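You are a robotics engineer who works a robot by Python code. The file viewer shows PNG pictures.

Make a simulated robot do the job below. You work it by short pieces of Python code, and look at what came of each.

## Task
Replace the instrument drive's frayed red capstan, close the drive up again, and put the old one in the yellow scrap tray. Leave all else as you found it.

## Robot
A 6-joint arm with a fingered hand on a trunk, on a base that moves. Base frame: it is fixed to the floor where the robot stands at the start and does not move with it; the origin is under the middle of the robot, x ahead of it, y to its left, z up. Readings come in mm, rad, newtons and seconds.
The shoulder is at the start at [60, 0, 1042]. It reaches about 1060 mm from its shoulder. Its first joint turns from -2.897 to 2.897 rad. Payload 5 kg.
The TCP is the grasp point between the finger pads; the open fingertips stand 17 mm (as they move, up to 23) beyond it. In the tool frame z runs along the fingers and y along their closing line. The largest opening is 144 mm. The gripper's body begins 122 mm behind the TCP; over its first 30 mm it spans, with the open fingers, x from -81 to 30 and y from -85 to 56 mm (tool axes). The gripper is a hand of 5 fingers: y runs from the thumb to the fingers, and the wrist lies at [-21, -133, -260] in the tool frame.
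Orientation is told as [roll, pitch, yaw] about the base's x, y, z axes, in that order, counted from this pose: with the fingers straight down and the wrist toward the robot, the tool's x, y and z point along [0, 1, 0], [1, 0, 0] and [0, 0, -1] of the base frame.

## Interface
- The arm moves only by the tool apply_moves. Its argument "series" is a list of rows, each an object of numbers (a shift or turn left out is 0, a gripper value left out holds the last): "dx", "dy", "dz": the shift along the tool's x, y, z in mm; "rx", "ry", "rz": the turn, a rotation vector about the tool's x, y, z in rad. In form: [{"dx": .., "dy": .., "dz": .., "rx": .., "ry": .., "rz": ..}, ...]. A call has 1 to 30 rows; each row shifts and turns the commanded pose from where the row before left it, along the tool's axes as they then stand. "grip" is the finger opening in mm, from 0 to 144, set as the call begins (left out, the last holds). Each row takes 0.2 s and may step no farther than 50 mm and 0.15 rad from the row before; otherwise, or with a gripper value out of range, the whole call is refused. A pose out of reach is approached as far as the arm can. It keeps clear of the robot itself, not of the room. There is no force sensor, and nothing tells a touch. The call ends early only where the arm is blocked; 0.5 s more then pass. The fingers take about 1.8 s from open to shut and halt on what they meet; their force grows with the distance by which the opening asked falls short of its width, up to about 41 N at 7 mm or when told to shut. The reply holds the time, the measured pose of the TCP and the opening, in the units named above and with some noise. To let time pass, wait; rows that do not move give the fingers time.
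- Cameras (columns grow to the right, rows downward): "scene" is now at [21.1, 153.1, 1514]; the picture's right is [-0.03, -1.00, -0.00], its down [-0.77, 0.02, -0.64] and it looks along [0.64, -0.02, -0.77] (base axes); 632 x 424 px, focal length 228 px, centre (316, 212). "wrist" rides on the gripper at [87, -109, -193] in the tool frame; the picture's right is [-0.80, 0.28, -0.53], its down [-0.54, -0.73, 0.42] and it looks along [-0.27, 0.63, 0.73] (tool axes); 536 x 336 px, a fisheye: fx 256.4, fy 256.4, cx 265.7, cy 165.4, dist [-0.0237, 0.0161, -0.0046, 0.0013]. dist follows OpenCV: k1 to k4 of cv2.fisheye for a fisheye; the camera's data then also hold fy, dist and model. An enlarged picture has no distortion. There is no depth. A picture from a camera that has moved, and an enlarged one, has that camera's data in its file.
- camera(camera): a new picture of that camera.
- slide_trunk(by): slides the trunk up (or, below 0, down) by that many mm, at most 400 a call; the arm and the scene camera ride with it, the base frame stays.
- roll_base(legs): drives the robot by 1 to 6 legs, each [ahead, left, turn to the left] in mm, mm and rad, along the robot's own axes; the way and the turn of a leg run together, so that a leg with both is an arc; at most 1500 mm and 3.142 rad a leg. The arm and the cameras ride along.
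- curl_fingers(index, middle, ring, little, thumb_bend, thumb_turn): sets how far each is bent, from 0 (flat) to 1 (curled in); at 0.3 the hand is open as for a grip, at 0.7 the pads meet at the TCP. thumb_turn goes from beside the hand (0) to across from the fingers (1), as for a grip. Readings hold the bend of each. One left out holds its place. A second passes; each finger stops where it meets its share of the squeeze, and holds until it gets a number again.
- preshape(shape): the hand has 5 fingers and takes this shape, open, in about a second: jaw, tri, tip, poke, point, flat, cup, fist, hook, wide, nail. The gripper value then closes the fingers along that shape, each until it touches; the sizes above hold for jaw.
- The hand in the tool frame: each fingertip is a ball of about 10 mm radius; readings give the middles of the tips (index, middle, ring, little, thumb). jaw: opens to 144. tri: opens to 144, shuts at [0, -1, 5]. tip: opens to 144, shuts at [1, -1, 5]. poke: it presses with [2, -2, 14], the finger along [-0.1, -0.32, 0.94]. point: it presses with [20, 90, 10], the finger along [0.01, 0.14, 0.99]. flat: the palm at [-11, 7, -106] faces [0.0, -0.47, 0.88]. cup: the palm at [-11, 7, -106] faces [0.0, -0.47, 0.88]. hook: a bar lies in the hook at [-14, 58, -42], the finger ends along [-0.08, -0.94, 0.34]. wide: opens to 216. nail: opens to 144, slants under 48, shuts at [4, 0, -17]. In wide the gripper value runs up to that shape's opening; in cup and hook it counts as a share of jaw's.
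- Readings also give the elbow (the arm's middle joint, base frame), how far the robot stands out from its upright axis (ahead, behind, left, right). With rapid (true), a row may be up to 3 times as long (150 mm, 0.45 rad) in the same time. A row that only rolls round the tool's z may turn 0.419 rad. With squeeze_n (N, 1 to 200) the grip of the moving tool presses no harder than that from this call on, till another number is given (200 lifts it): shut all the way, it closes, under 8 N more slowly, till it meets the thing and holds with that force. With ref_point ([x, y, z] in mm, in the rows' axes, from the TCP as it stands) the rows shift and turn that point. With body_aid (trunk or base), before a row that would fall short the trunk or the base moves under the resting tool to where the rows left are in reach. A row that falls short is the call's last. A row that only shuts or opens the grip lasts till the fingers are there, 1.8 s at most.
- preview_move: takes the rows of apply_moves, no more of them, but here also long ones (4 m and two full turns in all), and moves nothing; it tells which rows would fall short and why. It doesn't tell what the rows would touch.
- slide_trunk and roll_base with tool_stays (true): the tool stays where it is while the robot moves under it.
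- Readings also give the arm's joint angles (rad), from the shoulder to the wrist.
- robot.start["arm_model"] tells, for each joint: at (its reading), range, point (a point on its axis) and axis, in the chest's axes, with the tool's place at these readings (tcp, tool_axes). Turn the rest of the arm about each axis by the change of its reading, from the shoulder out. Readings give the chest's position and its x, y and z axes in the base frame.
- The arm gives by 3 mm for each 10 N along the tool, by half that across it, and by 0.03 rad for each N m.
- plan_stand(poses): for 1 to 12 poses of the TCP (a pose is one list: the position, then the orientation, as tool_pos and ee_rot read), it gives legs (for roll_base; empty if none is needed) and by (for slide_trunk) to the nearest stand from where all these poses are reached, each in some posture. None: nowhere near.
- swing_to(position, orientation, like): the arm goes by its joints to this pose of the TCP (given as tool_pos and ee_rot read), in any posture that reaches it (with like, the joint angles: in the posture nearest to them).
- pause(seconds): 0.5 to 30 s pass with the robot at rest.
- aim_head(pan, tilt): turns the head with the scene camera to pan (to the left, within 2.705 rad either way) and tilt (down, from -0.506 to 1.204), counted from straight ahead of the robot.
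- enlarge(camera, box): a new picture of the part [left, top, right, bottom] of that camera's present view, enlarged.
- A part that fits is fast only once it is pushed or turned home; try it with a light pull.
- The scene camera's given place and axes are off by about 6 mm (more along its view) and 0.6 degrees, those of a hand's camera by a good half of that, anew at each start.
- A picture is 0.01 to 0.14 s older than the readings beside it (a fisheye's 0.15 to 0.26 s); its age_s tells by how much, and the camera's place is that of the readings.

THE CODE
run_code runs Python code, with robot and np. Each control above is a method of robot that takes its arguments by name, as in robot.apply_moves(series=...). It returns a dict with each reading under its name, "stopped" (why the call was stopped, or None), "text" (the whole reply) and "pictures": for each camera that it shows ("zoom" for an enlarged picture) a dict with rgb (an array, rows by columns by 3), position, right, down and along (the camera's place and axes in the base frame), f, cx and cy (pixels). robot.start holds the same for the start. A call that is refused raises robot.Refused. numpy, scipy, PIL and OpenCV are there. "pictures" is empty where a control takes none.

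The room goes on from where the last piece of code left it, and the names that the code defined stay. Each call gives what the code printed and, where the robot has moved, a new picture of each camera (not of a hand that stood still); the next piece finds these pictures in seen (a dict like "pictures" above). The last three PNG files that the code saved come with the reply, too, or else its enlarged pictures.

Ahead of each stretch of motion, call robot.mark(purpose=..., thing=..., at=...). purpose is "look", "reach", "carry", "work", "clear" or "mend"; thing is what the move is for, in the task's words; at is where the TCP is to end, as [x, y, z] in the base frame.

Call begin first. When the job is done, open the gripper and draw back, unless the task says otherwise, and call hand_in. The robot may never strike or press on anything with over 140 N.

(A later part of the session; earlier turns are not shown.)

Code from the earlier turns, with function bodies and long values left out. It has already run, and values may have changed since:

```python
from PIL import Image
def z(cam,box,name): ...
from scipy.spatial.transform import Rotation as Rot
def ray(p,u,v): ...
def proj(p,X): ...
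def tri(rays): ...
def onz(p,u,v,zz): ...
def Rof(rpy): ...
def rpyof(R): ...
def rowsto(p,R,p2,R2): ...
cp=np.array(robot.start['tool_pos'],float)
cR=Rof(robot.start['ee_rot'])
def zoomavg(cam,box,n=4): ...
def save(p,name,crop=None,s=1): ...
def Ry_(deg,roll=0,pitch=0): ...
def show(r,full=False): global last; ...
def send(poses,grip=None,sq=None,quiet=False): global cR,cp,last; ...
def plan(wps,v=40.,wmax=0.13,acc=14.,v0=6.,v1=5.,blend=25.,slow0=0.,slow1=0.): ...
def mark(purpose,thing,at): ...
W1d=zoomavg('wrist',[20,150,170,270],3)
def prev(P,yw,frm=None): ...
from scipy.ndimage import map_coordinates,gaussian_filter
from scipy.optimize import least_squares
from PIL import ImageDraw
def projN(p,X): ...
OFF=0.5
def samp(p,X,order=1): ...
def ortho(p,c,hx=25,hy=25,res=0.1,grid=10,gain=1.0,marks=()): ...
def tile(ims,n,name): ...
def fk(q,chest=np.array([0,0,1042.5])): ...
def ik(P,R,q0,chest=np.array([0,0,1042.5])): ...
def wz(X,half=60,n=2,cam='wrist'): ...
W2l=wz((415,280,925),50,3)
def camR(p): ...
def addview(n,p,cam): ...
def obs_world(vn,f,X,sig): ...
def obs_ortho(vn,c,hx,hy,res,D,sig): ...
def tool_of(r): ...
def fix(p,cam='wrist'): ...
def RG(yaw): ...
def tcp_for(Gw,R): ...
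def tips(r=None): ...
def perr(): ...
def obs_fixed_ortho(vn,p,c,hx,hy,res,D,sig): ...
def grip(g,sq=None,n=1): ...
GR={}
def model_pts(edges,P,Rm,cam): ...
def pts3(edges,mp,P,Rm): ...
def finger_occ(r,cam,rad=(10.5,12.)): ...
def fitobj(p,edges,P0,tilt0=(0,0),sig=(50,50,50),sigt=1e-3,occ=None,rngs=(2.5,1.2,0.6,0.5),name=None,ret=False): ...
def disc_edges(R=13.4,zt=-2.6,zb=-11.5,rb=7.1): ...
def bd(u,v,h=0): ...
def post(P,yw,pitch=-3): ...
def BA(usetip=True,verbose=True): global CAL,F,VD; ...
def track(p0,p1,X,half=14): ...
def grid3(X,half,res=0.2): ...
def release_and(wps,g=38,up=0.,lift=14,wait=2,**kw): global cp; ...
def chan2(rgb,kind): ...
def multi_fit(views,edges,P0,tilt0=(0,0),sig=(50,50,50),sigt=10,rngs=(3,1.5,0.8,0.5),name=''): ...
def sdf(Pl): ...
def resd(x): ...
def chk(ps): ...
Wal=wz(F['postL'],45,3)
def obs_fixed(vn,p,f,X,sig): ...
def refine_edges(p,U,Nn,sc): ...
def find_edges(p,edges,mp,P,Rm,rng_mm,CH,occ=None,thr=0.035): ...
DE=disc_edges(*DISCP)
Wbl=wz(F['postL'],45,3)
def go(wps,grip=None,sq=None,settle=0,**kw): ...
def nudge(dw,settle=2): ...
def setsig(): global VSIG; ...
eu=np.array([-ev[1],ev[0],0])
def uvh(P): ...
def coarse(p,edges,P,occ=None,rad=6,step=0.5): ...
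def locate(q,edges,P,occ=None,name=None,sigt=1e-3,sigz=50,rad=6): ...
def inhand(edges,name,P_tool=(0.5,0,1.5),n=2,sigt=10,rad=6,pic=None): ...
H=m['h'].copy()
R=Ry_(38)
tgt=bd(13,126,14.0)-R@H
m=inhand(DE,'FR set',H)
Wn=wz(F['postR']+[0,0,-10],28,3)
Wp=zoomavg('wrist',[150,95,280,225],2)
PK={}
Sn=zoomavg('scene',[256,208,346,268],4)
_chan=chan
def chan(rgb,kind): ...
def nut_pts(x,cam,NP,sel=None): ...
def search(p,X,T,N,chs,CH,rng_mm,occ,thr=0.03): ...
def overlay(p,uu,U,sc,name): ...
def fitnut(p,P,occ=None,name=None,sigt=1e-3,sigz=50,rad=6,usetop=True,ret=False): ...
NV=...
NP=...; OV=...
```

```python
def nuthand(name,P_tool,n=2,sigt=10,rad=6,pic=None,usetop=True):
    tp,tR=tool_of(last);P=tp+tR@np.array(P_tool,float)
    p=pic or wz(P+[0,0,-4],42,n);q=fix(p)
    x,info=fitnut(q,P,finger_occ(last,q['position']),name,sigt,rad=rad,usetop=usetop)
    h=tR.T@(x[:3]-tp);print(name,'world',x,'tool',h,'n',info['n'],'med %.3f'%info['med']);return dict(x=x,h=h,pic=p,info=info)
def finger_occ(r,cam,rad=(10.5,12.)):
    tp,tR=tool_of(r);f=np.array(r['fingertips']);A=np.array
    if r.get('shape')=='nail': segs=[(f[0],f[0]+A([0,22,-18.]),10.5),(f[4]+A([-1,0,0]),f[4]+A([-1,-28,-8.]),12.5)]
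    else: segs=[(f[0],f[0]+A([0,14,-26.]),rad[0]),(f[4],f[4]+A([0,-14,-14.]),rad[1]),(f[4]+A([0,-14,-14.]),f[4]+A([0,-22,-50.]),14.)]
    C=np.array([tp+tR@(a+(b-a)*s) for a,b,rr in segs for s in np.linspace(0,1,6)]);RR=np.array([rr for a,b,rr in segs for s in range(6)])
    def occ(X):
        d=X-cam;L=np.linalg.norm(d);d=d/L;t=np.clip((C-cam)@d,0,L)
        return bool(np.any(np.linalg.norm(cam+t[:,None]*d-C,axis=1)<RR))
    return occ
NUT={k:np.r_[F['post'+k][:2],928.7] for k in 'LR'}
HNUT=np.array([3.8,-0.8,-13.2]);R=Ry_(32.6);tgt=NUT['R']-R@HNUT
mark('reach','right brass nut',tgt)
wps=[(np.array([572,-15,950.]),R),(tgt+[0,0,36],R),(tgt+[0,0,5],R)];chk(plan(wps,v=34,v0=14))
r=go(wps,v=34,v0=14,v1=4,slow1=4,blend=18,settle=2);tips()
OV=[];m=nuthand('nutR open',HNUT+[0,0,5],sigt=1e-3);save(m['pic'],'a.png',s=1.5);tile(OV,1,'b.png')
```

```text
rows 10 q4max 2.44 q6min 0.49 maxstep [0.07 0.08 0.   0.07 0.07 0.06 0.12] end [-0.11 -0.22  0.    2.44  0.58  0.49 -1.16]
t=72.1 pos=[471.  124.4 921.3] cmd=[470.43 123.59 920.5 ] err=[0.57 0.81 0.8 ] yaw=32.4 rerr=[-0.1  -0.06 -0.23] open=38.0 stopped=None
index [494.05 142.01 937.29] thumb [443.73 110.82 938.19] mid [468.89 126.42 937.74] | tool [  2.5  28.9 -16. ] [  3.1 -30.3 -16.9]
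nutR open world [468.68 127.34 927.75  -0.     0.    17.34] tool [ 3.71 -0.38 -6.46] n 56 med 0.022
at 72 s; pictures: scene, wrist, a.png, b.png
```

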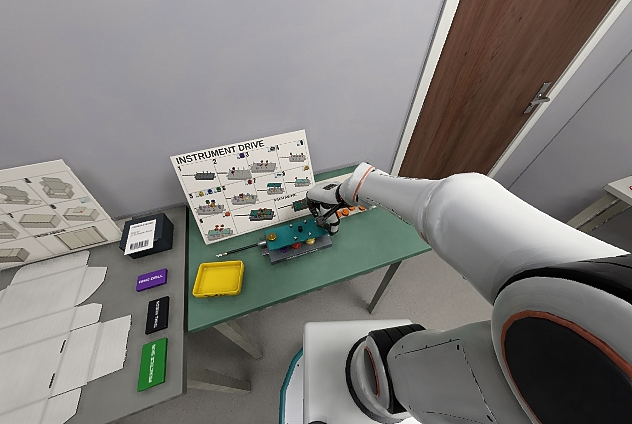

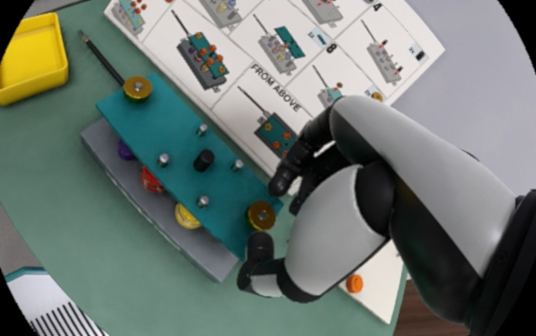

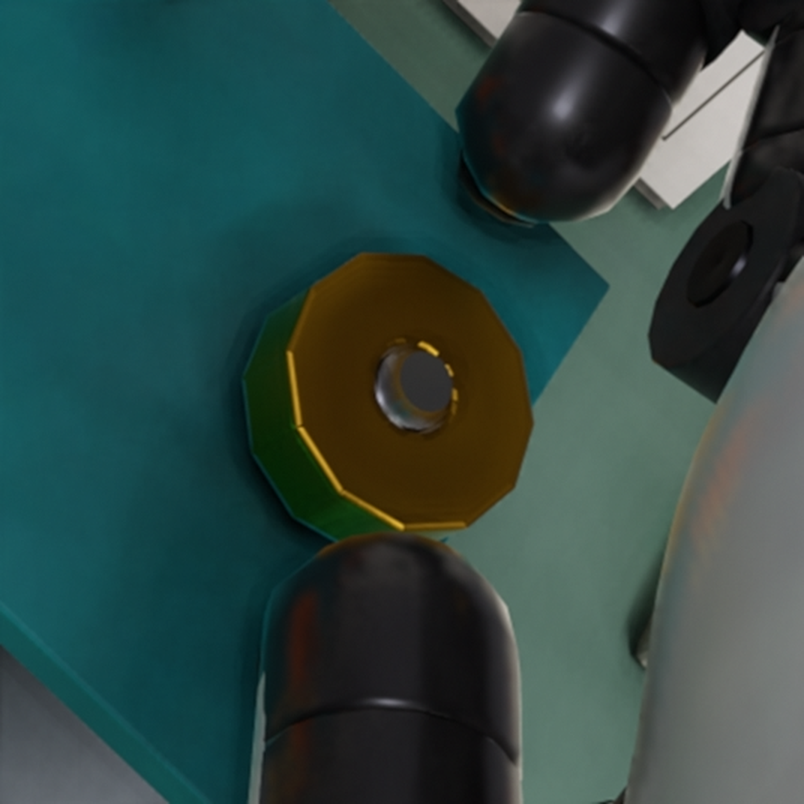

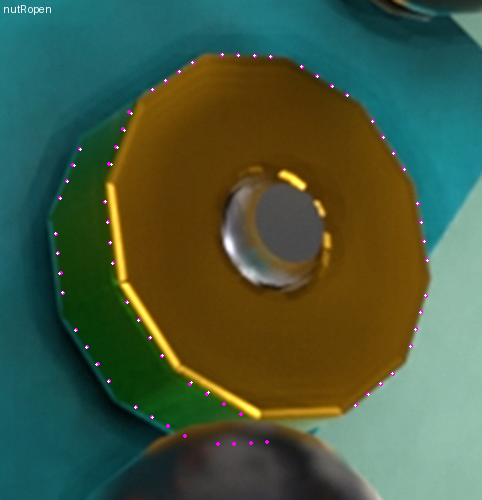

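```python
nudge(np.array([0,0,-6.0]),settle=0);tips()
mark('work','pull the right brass nut off its post',cp+[0,0,30])
grip(0,20)
OV=[];m=nuthand('nutR gripped',HNUT);save(m['pic'],'a.png',s=1.5);GR['nutR']=dict(cp=cp.copy(),cR=cR.copy(),m=m,r=last)
go([(cp+[0,0,8],cR)],v=2,v0=2,v1=2,settle=2);tips()
m=nuthand('nutR pulled',m['h']+[0,0,2])
save(m['pic'],'c.png',s=1.5);tile(OV,2,'b.png')
```

```text
t=72.8 pos=[469.6 125.  915. ] cmd=[470.43 123.59 914.5 ] err=[-0.83  1.41  0.5 ] yaw=32.4 rerr=[-0.14 -0.09 -0.23] open=38.0 stopped=None
index [492.64 142.63 930.99] thumb [442.32 111.44 931.89] mid [467.48 127.03 931.44] | tool [  2.5  28.9 -16. ] [  3.1 -30.3 -16.9]
t=74.1 pos=[470.  125.2 915.1] cmd=[470.43 123.59 914.5 ] err=[-0.43  1.61  0.6 ] yaw=32.4 rerr=[-0.14 -0.09 -0.23] open=21.2 stopped=None
index [483.91 138.93 930.79] thumb [448.1  116.23 933.69] mid [466.   127.58 932.24] | tool [  4.1  19.1 -15.7] [  4.1 -23.3 -18.6]
nutR gripped world [468.54 126.79 927.4    0.84  -0.41  17.75] tool [  2.08  -0.38 -12.3 ] n 36 med 0.021
t=75.5 pos=[469.4 124.5 916.6] cmd=[470.43 123.59 922.5 ] err=[-1.03  0.91 -5.9 ] yaw=32.4 rerr=[-0.18  0.29 -0.17] open=17.0 stopped=None
index [484.94 137.69 931.88] thumb [450.3  115.21 933.63] mid [467.62 126.45 932.75] | tool [  2.8  20.1 -15.4] [  2.4 -21.2 -16.9]
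nutR pulled world [467.32 127.48 928.66   0.76  -0.1  -12.05] tool [  3.63  -0.23 -12.06] n 39 med 0.038
at 76 s; pictures: scene, wrist, a.png, c.png, b.png
```

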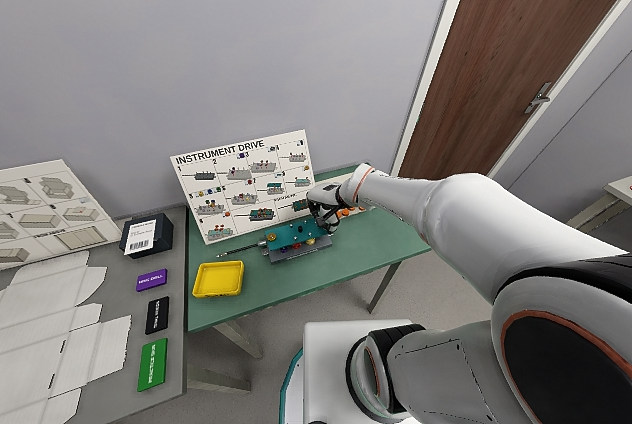

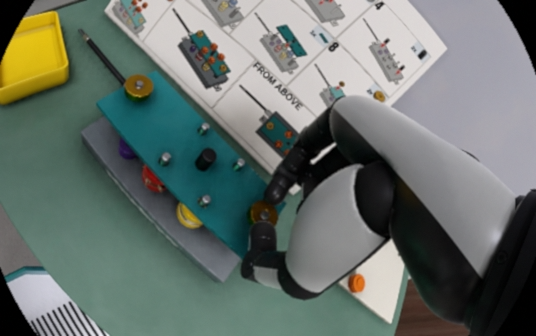

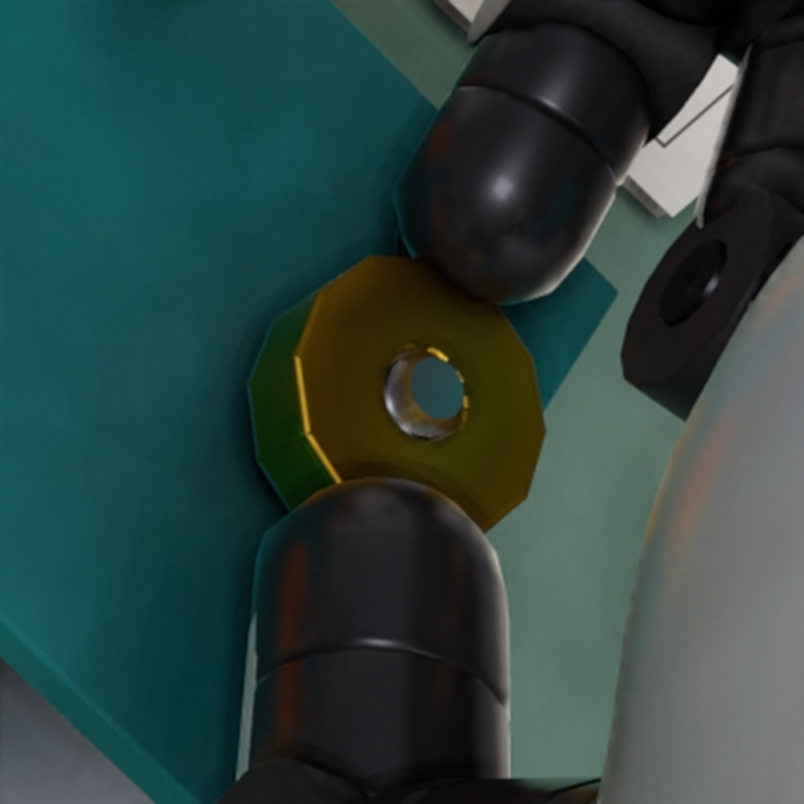

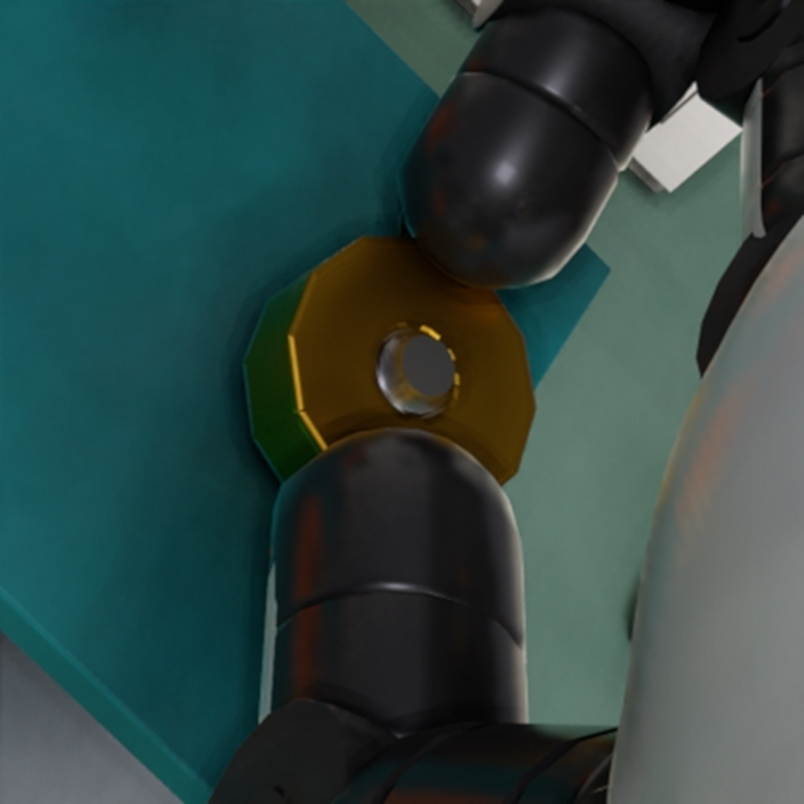

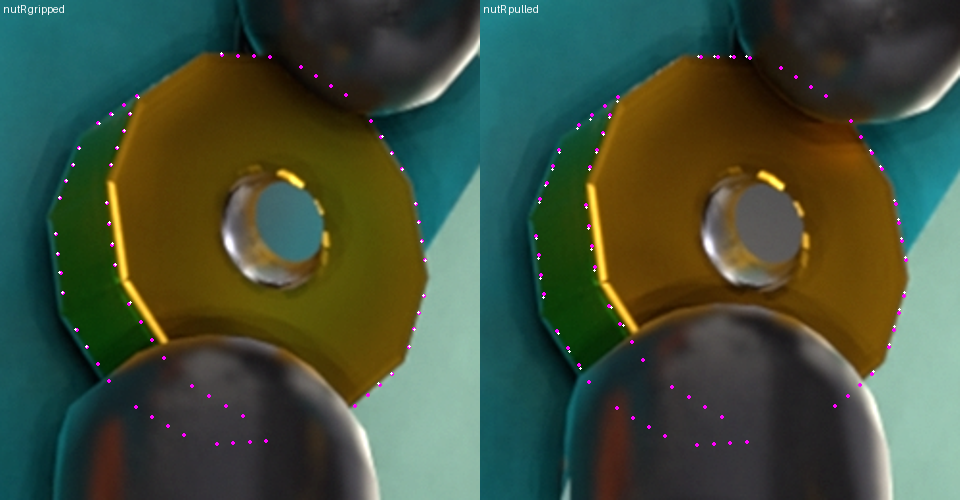

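```python
go([(cp+[0,0,3],cR)],v=1.5,v0=1.5,v1=1.5,settle=2);tips()
OV=[];m=nuthand('nutR pulled',m['h'])
save(m['pic'],'c.png',s=1.5);tile(OV,1,'b.png')
```

```text
t=76.4 pos=[470.3 123.  919.5] cmd=[470.43 123.59 925.5 ] err=[-0.13 -0.59 -6.  ] yaw=32.4 rerr=[-0.23  0.26 -0.17] open=16.3 stopped=None
index [485.97 136.17 933.58] thumb [451.2  113.73 936.52] mid [468.58 124.95 935.05] | tool [  2.7  20.2 -14.2] [  2.4 -21.2 -16.9]
nutR pulled world [467.77 127.04 928.32   0.42   0.23  17.4 ] tool [ 4.76 -0.03 -8.82] n 41 med 0.049
at 76 s; pictures: scene, wrist, c.png, b.png
```

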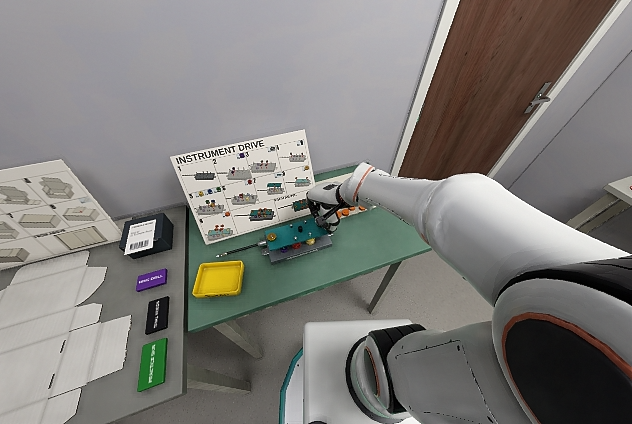

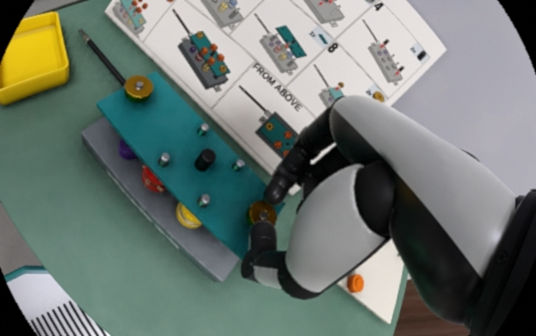

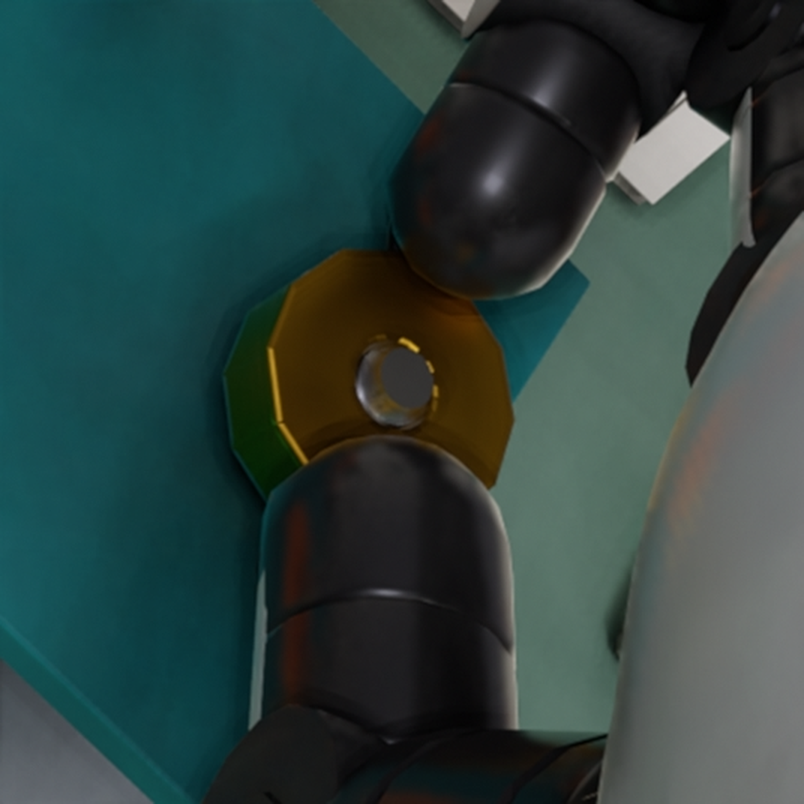

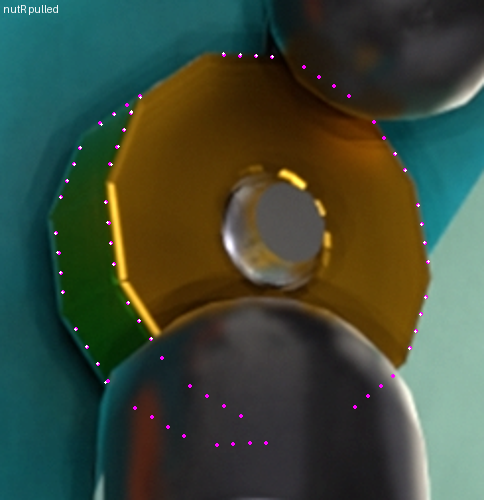

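```python
def turn_poses(axis_xy,deg,dz=0.,step=6.):
    n=int(np.ceil(abs(deg)/step));out=[];c=np.r_[axis_xy,0]
    for k in range(1,n+1):
        s=k/n;Q=Rot.from_euler('z',np.radians(deg*s)).as_matrix()
        out.append((c+Q@(cp-c)+[0,0,dz*s],Q@cR))
    return out
mark('work','turn the right brass nut loose',cp+[0,0,-6])
send([(cp+[0,0,-3],cR),(cp+[0,0,-6],cR)])
ax=(cp+cR@np.array([4.0,-0.4,0]))[:2]
ps=turn_poses(ax,25,step=5);send(ps+[ps[-1]]*2);tips()
OV=[];m=nuthand('nutR turned',m['h'])
save(m['pic'],'c.png',s=1.5);tile(OV,1,'b.png')
```

```text
t=77.1 pos=[470.4 123.1 919. ] cmd=[470.43 123.59 919.5 ] err=[-0.03 -0.49 -0.5 ] yaw=32.3 rerr=[-0.13 -0.01 -0.29] open=16.7 stopped=None
t=78.8 pos=[471.9 125.1 919.8] cmd=[471.53 124.93 919.5 ] err=[0.37 0.17 0.3 ] yaw=57.6 rerr=[ 0.18 -0.04 -0.02] open=17.4 stopped=None
index [479.23 144.08 934.46] thumb [458.06 108.12 938.14] mid [468.65 126.1  936.3 ] | tool [  4.   20.  -14.6] [  2.6 -21.7 -18.4]
nutR turned world [466.67 126.73 929.7    1.18   0.59  12.43] tool [ 5.29 -1.4  -9.9 ] n 39 med 0.039
at 79 s; pictures: scene, wrist, c.png, b.png
```

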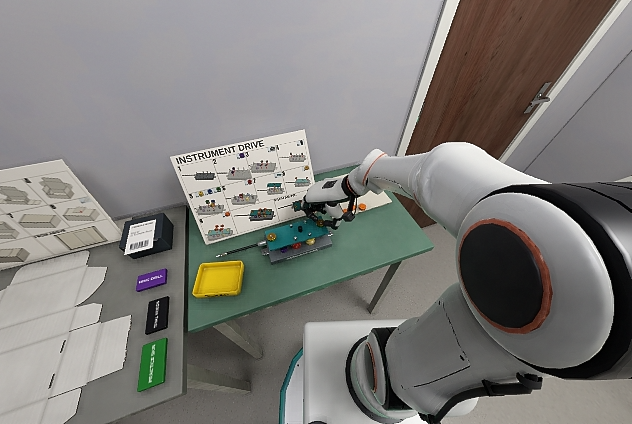

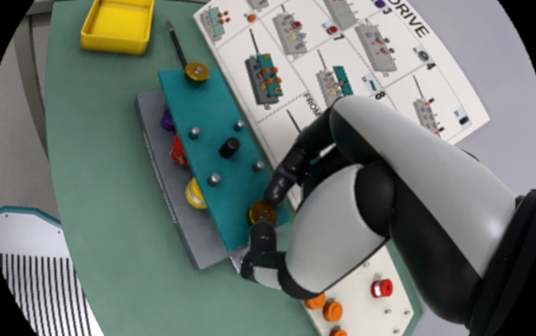

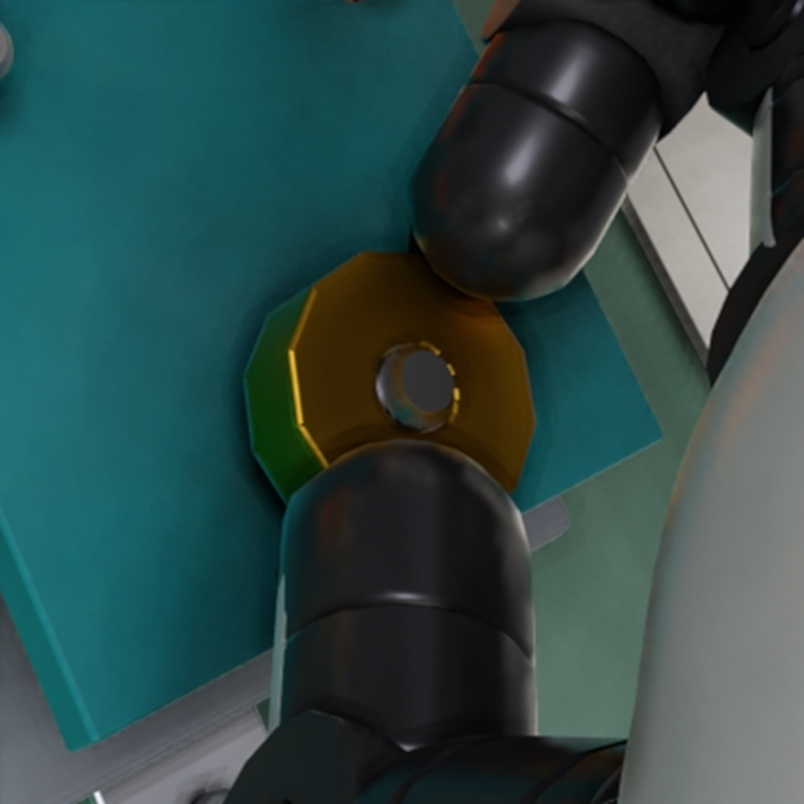

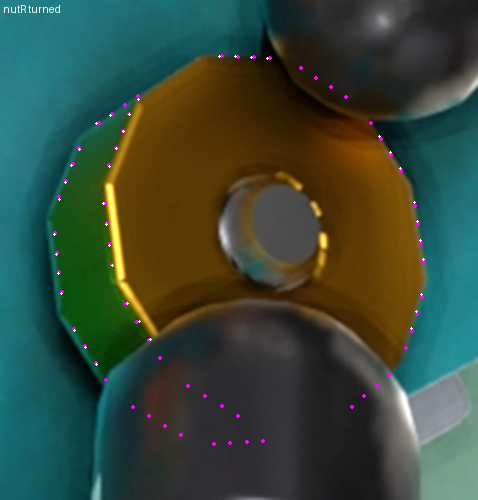

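```python
def post_height(pic,x,name=None):
    q=fix(pic);a=gaussian_filter(q['rgb'].astype(float),(0.7,0.7,0))
    P=x[:3]+[0,0,2.2];CHx={'b':np.log(a[...,2]+12)}
    best=None
    for rr in (2.85,):
        y=np.r_[P[:2],rr]
        for rg in(0.9,0.5,0.4):
            an=np.linspace(0,2*np.pi,48,endpoint=False);N=np.stack([np.cos(an),np.sin(an),0*an],-1);T=np.stack([-N[:,1],N[:,0],0*an],-1)
            u0=np.r_[y[:2],P[2]]+y[2]*N
            idx,U,n,sc=search(q,u0,T,N,['b']*48,CHx,rg,None,thr=0.02)
            s=least_squares(lambda y:np.sum((projN(q,np.r_[y[:2],P[2]]+y[2]*N[idx])-U)*n,1)/sc/0.05,y,loss='cauchy');y=s.x
    o=q['position'];d=np.r_[y[:2],P[2]]-o
    t=((x[:2]-o[:2])@d[:2])/(d[:2]@d[:2]);Z=o+t*d
    if name: overlay(q,projN(q,np.r_[y[:2],P[2]]+y[2]*N),U,sc,name)
    return Z[2]-x[2],np.linalg.norm(Z[:2]-x[:2]),y[2]
OV=[]
for nm,mm,r_ in[('gripped',GR['nutR']['m'],GR['nutR']['r']),('turned',m,last)]:
    q=fix(mm['pic']);x,info=fitnut(q,mm['x'][:3],finger_occ(r_,q['position']),rad=1);print(nm,x,post_height(mm['pic'],x,nm))
tile(OV,2,'a.png')
Sx=wz(NUT['R'],25,3,cam='scene');save(Sx,'b.png',s=2)
print(last['text'])
```

```text
gripped [468.62 126.85 927.34   0.    -0.    17.37] (np.float64(2.5066269567530526), np.float64(0.07009970123886775), np.float64(2.9792128467296206))
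turned [466.98 126.99 929.2    0.     0.    12.39] (np.float64(2.3607235883940803), np.float64(0.03330620275591353), np.float64(2.9802007136486766))
t: 78.8
tool_pos: [471.9, 125.1, 919.8]
ee_rot: [0.001, -0.003, 1.005]
opening: 17.4
shape: nail
bend: [0.72, 1.0, 1.0, 1.0, 0.5, 1.0]
fingertips: [[4.0, 20.0, -14.6], [-11.9, -1.9, -83.1], [-35.8, -7.2, -93.1], [-52.2, -8.1, -101.0], [2.6, -21.7, -18.4]]
joint angles: [0.0, -0.089, 0.0, 2.314, 0.637, 0.857, -1.834]
elbow: [67.4, 0.6, 1398.6]
joints allow a turn about the tool's z of: [0.349, -1.396]
trunk travel left (down, up): [-451.0, 139.0]
robot x, y, heading: [0.6, -1.0, 0.003]
stands out: [563.0, 319.0, 319.0, 319.0]
chest position: [-0.1, 0.7, 1042.4]
chest axes: [[1.0, 0.0, -0.0008], [0.0, 1.0, -0.0006], [0.0008, 0.0006, 1.0]]
head pan, tilt: [-0.031, 0.874]
at 79 s; pictures: a.png, b.png
```

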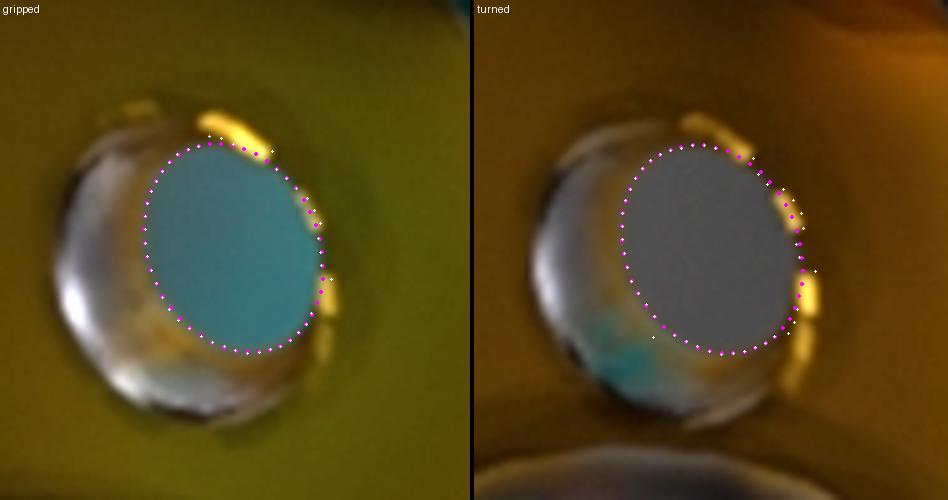

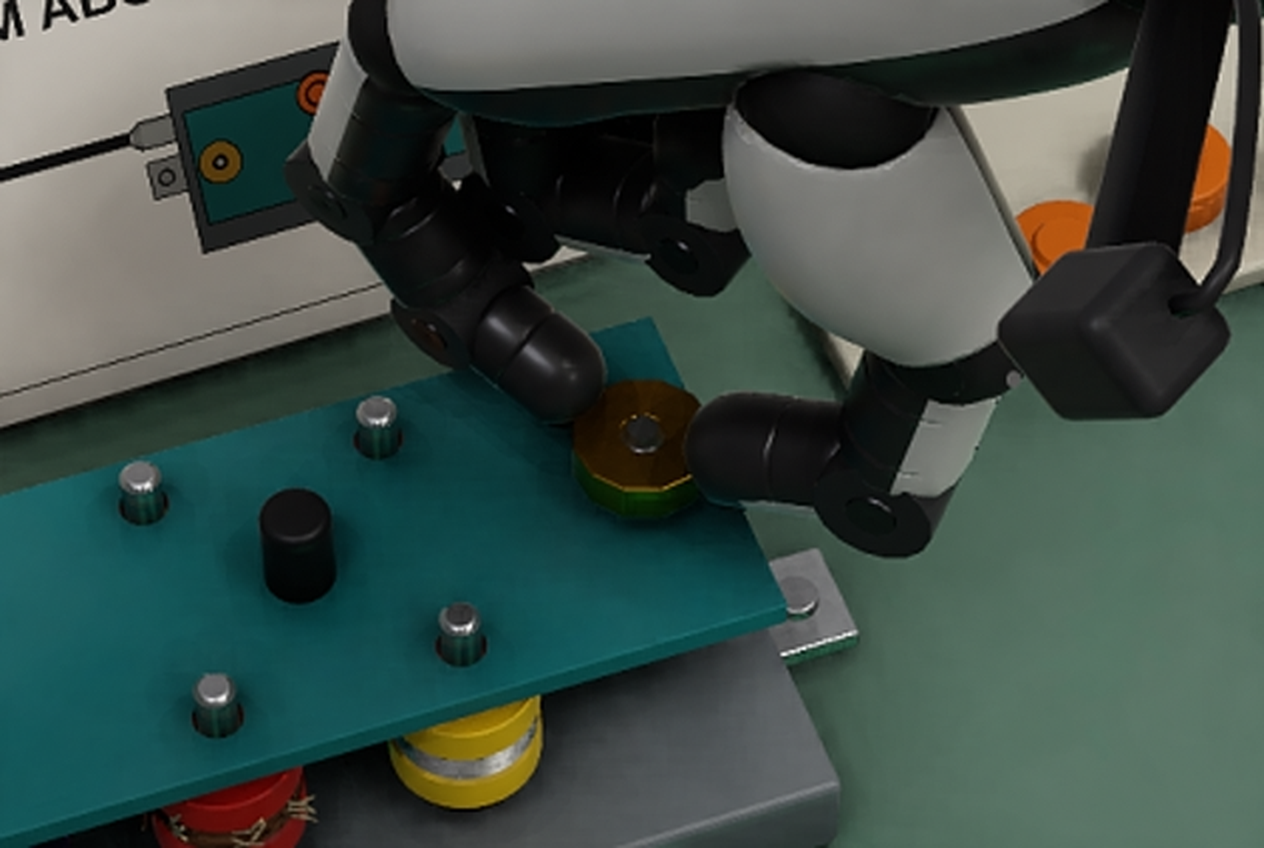

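```python
ps=turn_poses(ax,60,dz=1.5,step=7.5);chk(ps);send(ps+[ps[-1]]*2);tips()
OV=[];m=nuthand('nutR turned',m['h'],sigt=1e-3);print(post_height(m['pic'],m['x'],'post'))
save(m['pic'],'c.png',s=1.5);tile(OV,2,'b.png');print(last['text'])
```

```text
rows 8 q4max 2.31 q6min 0.86 maxstep [0.02 0.05 0.   0.05 0.08 0.1  0.14] end [-0.04  0.26  0.    1.89  0.12  1.6  -2.73]
t=80.8 pos=[470.2 130.  919.2] cmd=[471.29 128.95 921.  ] err=[-1.09  1.05 -1.8 ] yaw=117.6 rerr=[-0.02 -0.08  0.03] open=17.2 stopped=None
index [458.19 144.72 934.68] thumb [477.78 108.59 936.62] mid [467.98 126.66 935.65] | tool [  3.8  18.6 -15.5] [  3.2 -22.5 -17.4]
nutR turned world [467.32 127.44 929.39  -0.     0.    12.06] tool [  3.73  -0.94 -10.19] n 39 med 0.025
(np.float64(2.1214404730803835), np.float64(0.09747760147625188), np.float64(2.9806957919164114))
t: 80.8
tool_pos: [470.2, 130.0, 919.2]
ee_rot: [-0.001, 0.001, 2.053]
opening: 17.2
shape: nail
bend: [0.72, 1.0, 1.0, 1.0, 0.5, 1.0]
fingertips: [[3.8, 18.6, -15.5], [-11.9, -1.9, -83.1], [-35.8, -7.2, -93.1], [-52.2, -8.1, -101.0], [3.2, -22.5, -17.4]]
joint angles: [-0.042, 0.255, 0.0, 1.902, 0.12, 1.597, -2.73]
elbow: [188.2, 6.3, 1376.2]
joints allow a turn about the tool's z of: [1.396, -0.349]
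trunk travel left (down, up): [-451.0, 139.0]
robot x, y, heading: [0.6, -1.0, 0.003]
stands out: [621.0, 319.0, 319.0, 319.0]
chest position: [0.1, 0.9, 1042.4]
chest axes: [[1.0, 0.0, -0.001], [-0.0001, 1.0, -0.0008], [0.001, 0.0008, 1.0]]
head pan, tilt: [-0.031, 0.874]
at 81 s; pictures: scene, wrist, c.png, b.png
```

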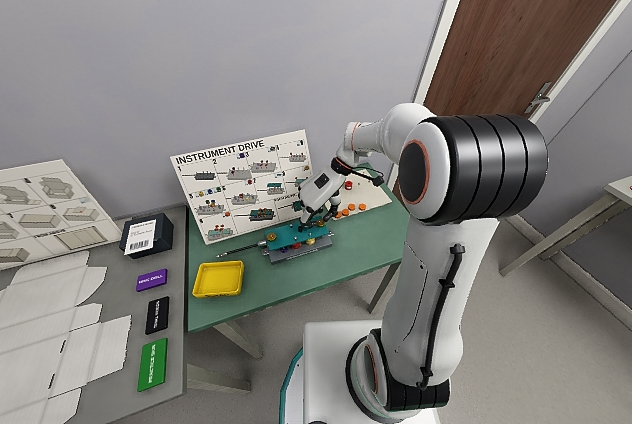

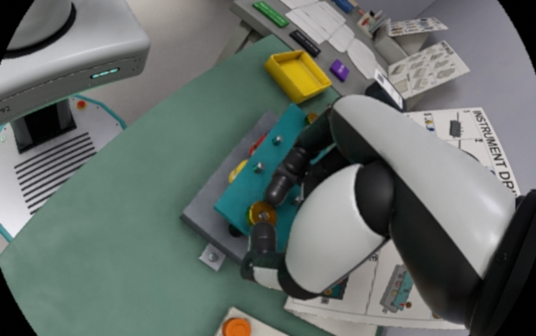

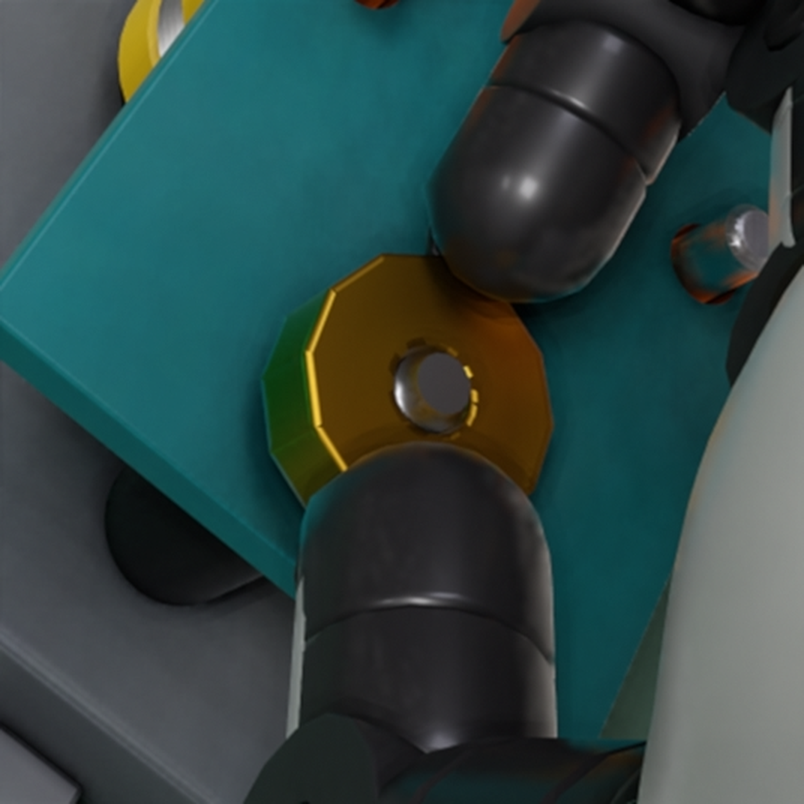

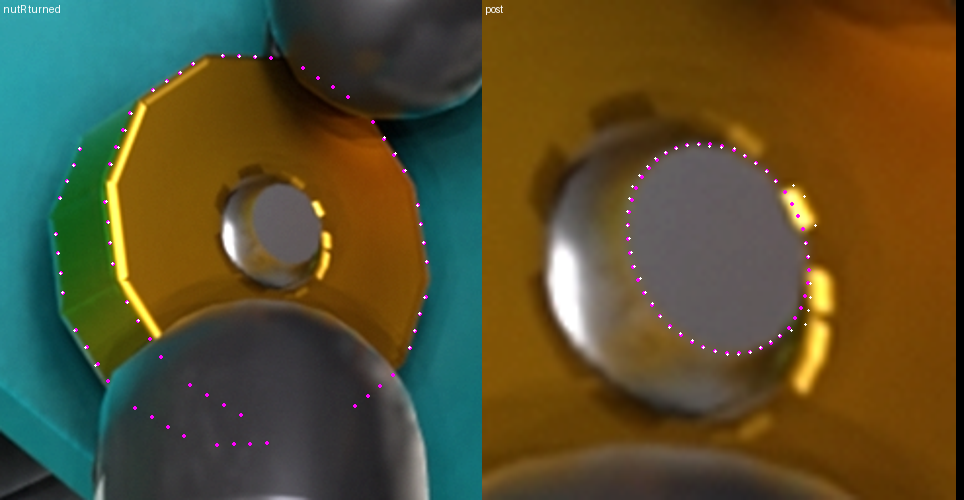

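```python
ps=turn_poses(ax,10,dz=0.5,step=5);ps+=[(ps[-1][0]+[0,0,1.2],ps[-1][1]),(ps[-1][0]+[0,0,2.4],ps[-1][1])];send(ps+[ps[-1]]*2);tips()
OV=[];m=nuthand('nutR pulled',m['h'],sigt=1e-3);print(post_height(m['pic'],m['x'],'post'))
save(m['pic'],'c.png',s=1.5);tile(OV,2,'b.png')
```

```text
t=82.1 pos=[469.9 130.2 919.6] cmd=[470.86 129.5  923.9 ] err=[-0.96  0.7  -4.3 ] yaw=127.5 rerr=[-0.2   0.07 -0.12] open=16.7 stopped=None
index [455.58 142.7  935.07] thumb [481.07 110.46 937.05] mid [468.33 126.58 936.06] | tool [  3.8  18.6 -15.5] [  3.2 -22.5 -17.4]
nutR pulled world [467.02 127.25 929.02  -0.     0.    21.54] tool [ 4.11 -0.6  -9.4 ] n 40 med 0.031
(np.float64(2.0754834825415855), np.float64(0.1225870744822985), np.float64(2.9798326024139263))
at 82 s; pictures: scene, wrist, c.png, b.png
```

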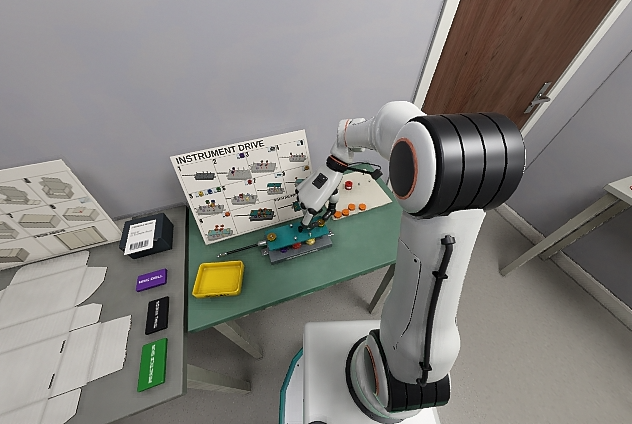

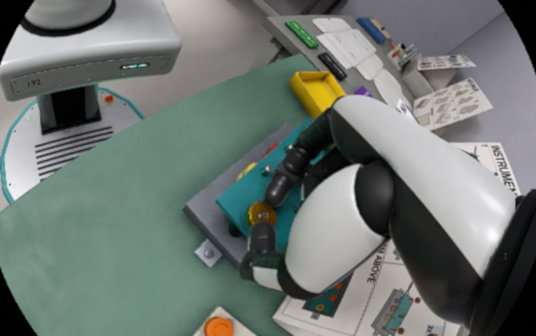

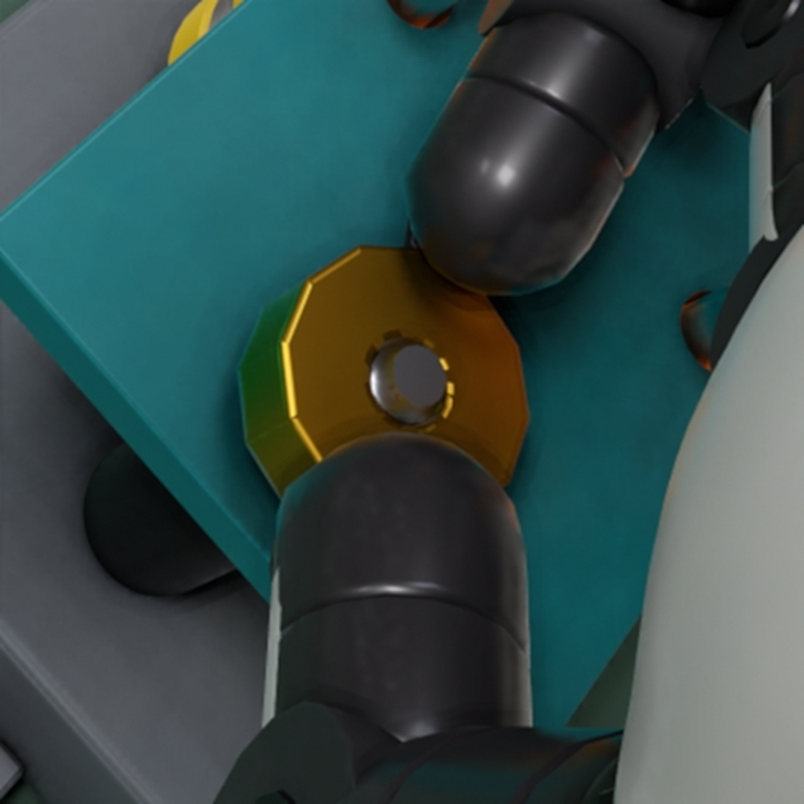

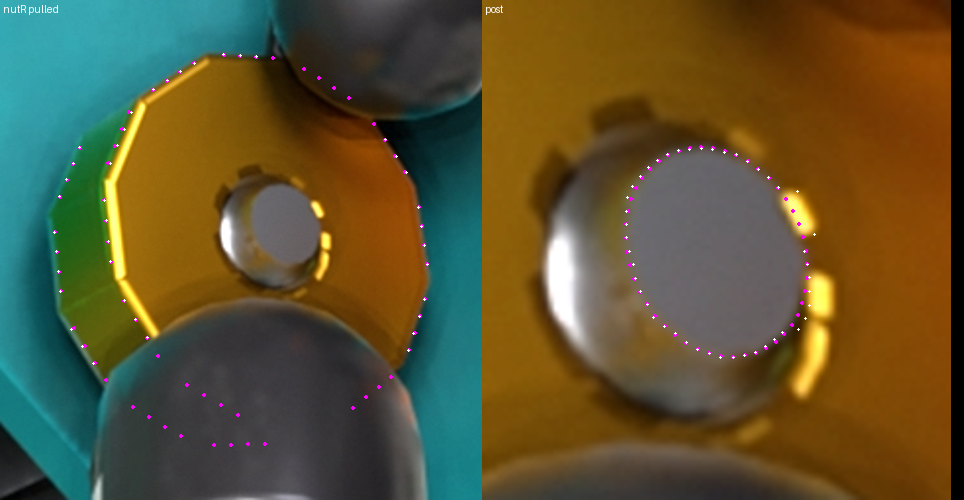

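```python
def about(axis_xy,yaw,z,h=(3.8,-0.8)):
    R=Ry_(yaw);return np.r_[axis_xy,z]-R@np.array([h[0],h[1],0]),R
def cyaw(): return np.degrees(rpyof(cR)[2])
def sweep(axis_xy,y1,z1,step=8.3,h=(3.8,-0.8),zrows=None,ease=True):
    y0=cyaw();z0=cp[2];D=y1-y0
    n=int(np.ceil(abs(D)/step))+(2 if ease else 0)
    w=np.ones(n)
    if ease: w[0]=w[-1]=0.35;w[1]=w[-2]=0.7
    s=np.cumsum(w)/w.sum();off=(cp-about(axis_xy,y0,z0,h)[0])
    out=[]
    for k in range(n):
        zf=s[k] if zrows is None else min(1,(k+1)/zrows)
        p,R=about(axis_xy,y0+D*s[k],z0+(z1-z0)*zf,h);out.append((p+off*(1-min(1,(k+1)/3)),R))
    return out
AX={'R':np.array([467.7,126.4]),'L':np.array([418.1,282.2])}
turned={'R':94.}
send([(cp+[0,0,-4],cR)])
ps=[(cp,cR)]+sweep(AX['R'],-23.5,916.0,zrows=3);chk(ps)
send(ps+[ps[-1]]*2,grip=38);tips()
OV=[];m=nuthand('nutR open',HNUT,sigt=1e-3);print(post_height(m['pic'],m['x'],'post'))
save(m['pic'],'c.png',s=1.5);tile(OV,2,'b.png')
```

```text
t=82.8 pos=[469.9 130.3 919.3] cmd=[470.86 129.5  919.9 ] err=[-0.96  0.8  -0.6 ] yaw=127.5 rerr=[-0.13 -0.02 -0.12] open=17.4 stopped=None
rows 22 q4max 2.50 q6min 0.32 maxstep [0.06 0.05 0.   0.06 0.44 0.13 0.57] end [-0.51 -0.2   0.    2.43 -1.07  0.79  1.35]
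t=89.0 pos=[465.7 121.7 916. ] cmd=[466.92 122.6  916.  ] err=[-1.22 -0.9   0.  ] yaw=-23.8 rerr=[-0.02 -0.05 -0.34] open=38.7 stopped=None
index [493.42 111.97 932.73] thumb [438.83 135.65 934.07] mid [466.12 123.81 933.4 ] | tool [  2.3  29.3 -16.7] [  1.9 -30.2 -18.1]
nutR open world [468.77 127.47 929.93   0.     0.    -8.19] tool [  6.51   0.49 -13.93] n 61 med 0.063
(np.float64(2.1212571646292417), np.float64(0.022223402033830653), np.float64(2.9478175148450245))
at 89 s; pictures: scene, wrist, c.png, b.png
```

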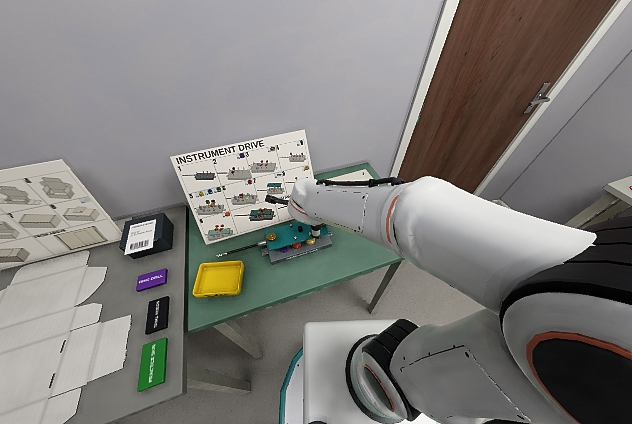

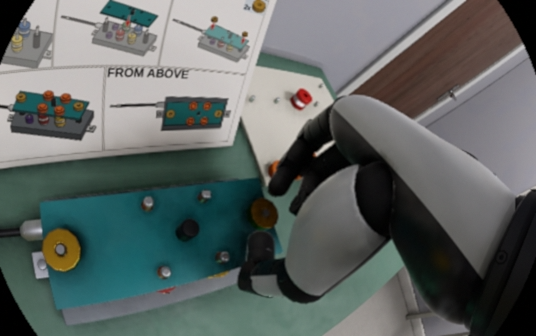

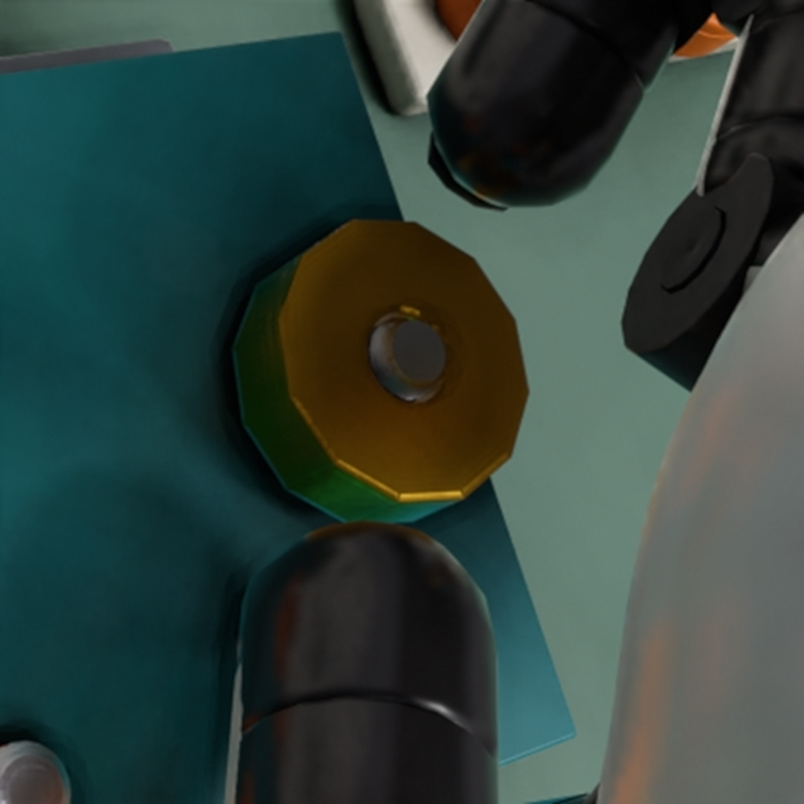

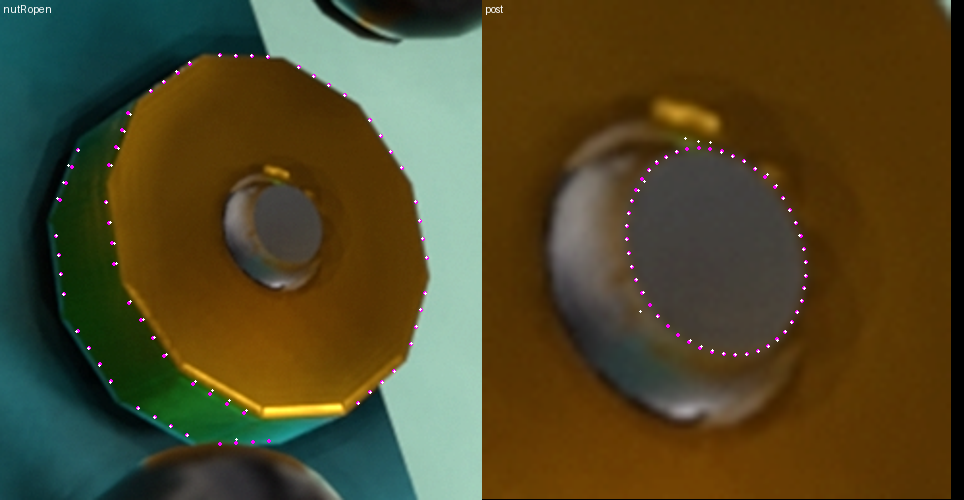

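```python
nudge(cR@np.array([2.0,1.0,0]),settle=0)
grip(0,20)
ps=sweep(AX['R'],126.5,918.8,step=7.5);chk(ps);send(ps+[ps[-1]]*2);tips();turned['R']+=150
OV=[];m=nuthand('nutR turned',HNUT+[0,0,1],sigt=1e-3);print(post_height(m['pic'],m['x'],'post'))
save(m['pic'],'c.png',s=1.5);tile(OV,2,'b.png')
```

```text
t=89.5 pos=[467.2 123.6 915.5] cmd=[468.63 124.03 916.  ] err=[-1.43 -0.43 -0.5 ] yaw=-23.7 rerr=[-0.1   0.05 -0.22] open=38.7 stopped=None
t=91.2 pos=[467.  123.1 915.7] cmd=[468.63 124.03 916.  ] err=[-1.63 -0.93 -0.3 ] yaw=-23.7 rerr=[ 0.    0.   -0.22] open=19.6 stopped=None
index [486.06 118.99 932.2 ] thumb [447.08 134.69 933.6 ] mid [466.57 126.84 932.9 ] | tool [  3.9  19.1 -16.5] [  2.6 -22.9 -17.9]
rows 22 q4max 2.50 q6min 0.32 maxstep [0.06 0.05 0.   0.05 0.4  0.12 0.52] end [-0.07  0.3   0.    1.84  0.03  1.69 -2.86]
t=96.4 pos=[469.8 130.1 917.3] cmd=[470.28 129.3  918.8 ] err=[-0.48  0.8  -1.5 ] yaw=126.3 rerr=[ 0.18  0.14 -0.16] open=18.0 stopped=None
index [454.39 142.78 932.18] thumb [481.01 110.82 935.51] mid [467.7  126.8  933.84] | tool [  4.9  19.4 -14.8] [  2.4 -22.1 -18.3]
nutR turned world [466.27 124.02 931.38  -0.     0.    22.53] tool [  6.44  -2.75 -14.09] n 40 med 0.047
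(np.float64(1.4291680800105269), np.float64(0.10715003279080948), np.float64(2.960100426619219))
at 96 s; pictures: scene, wrist, c.png, b.png
```

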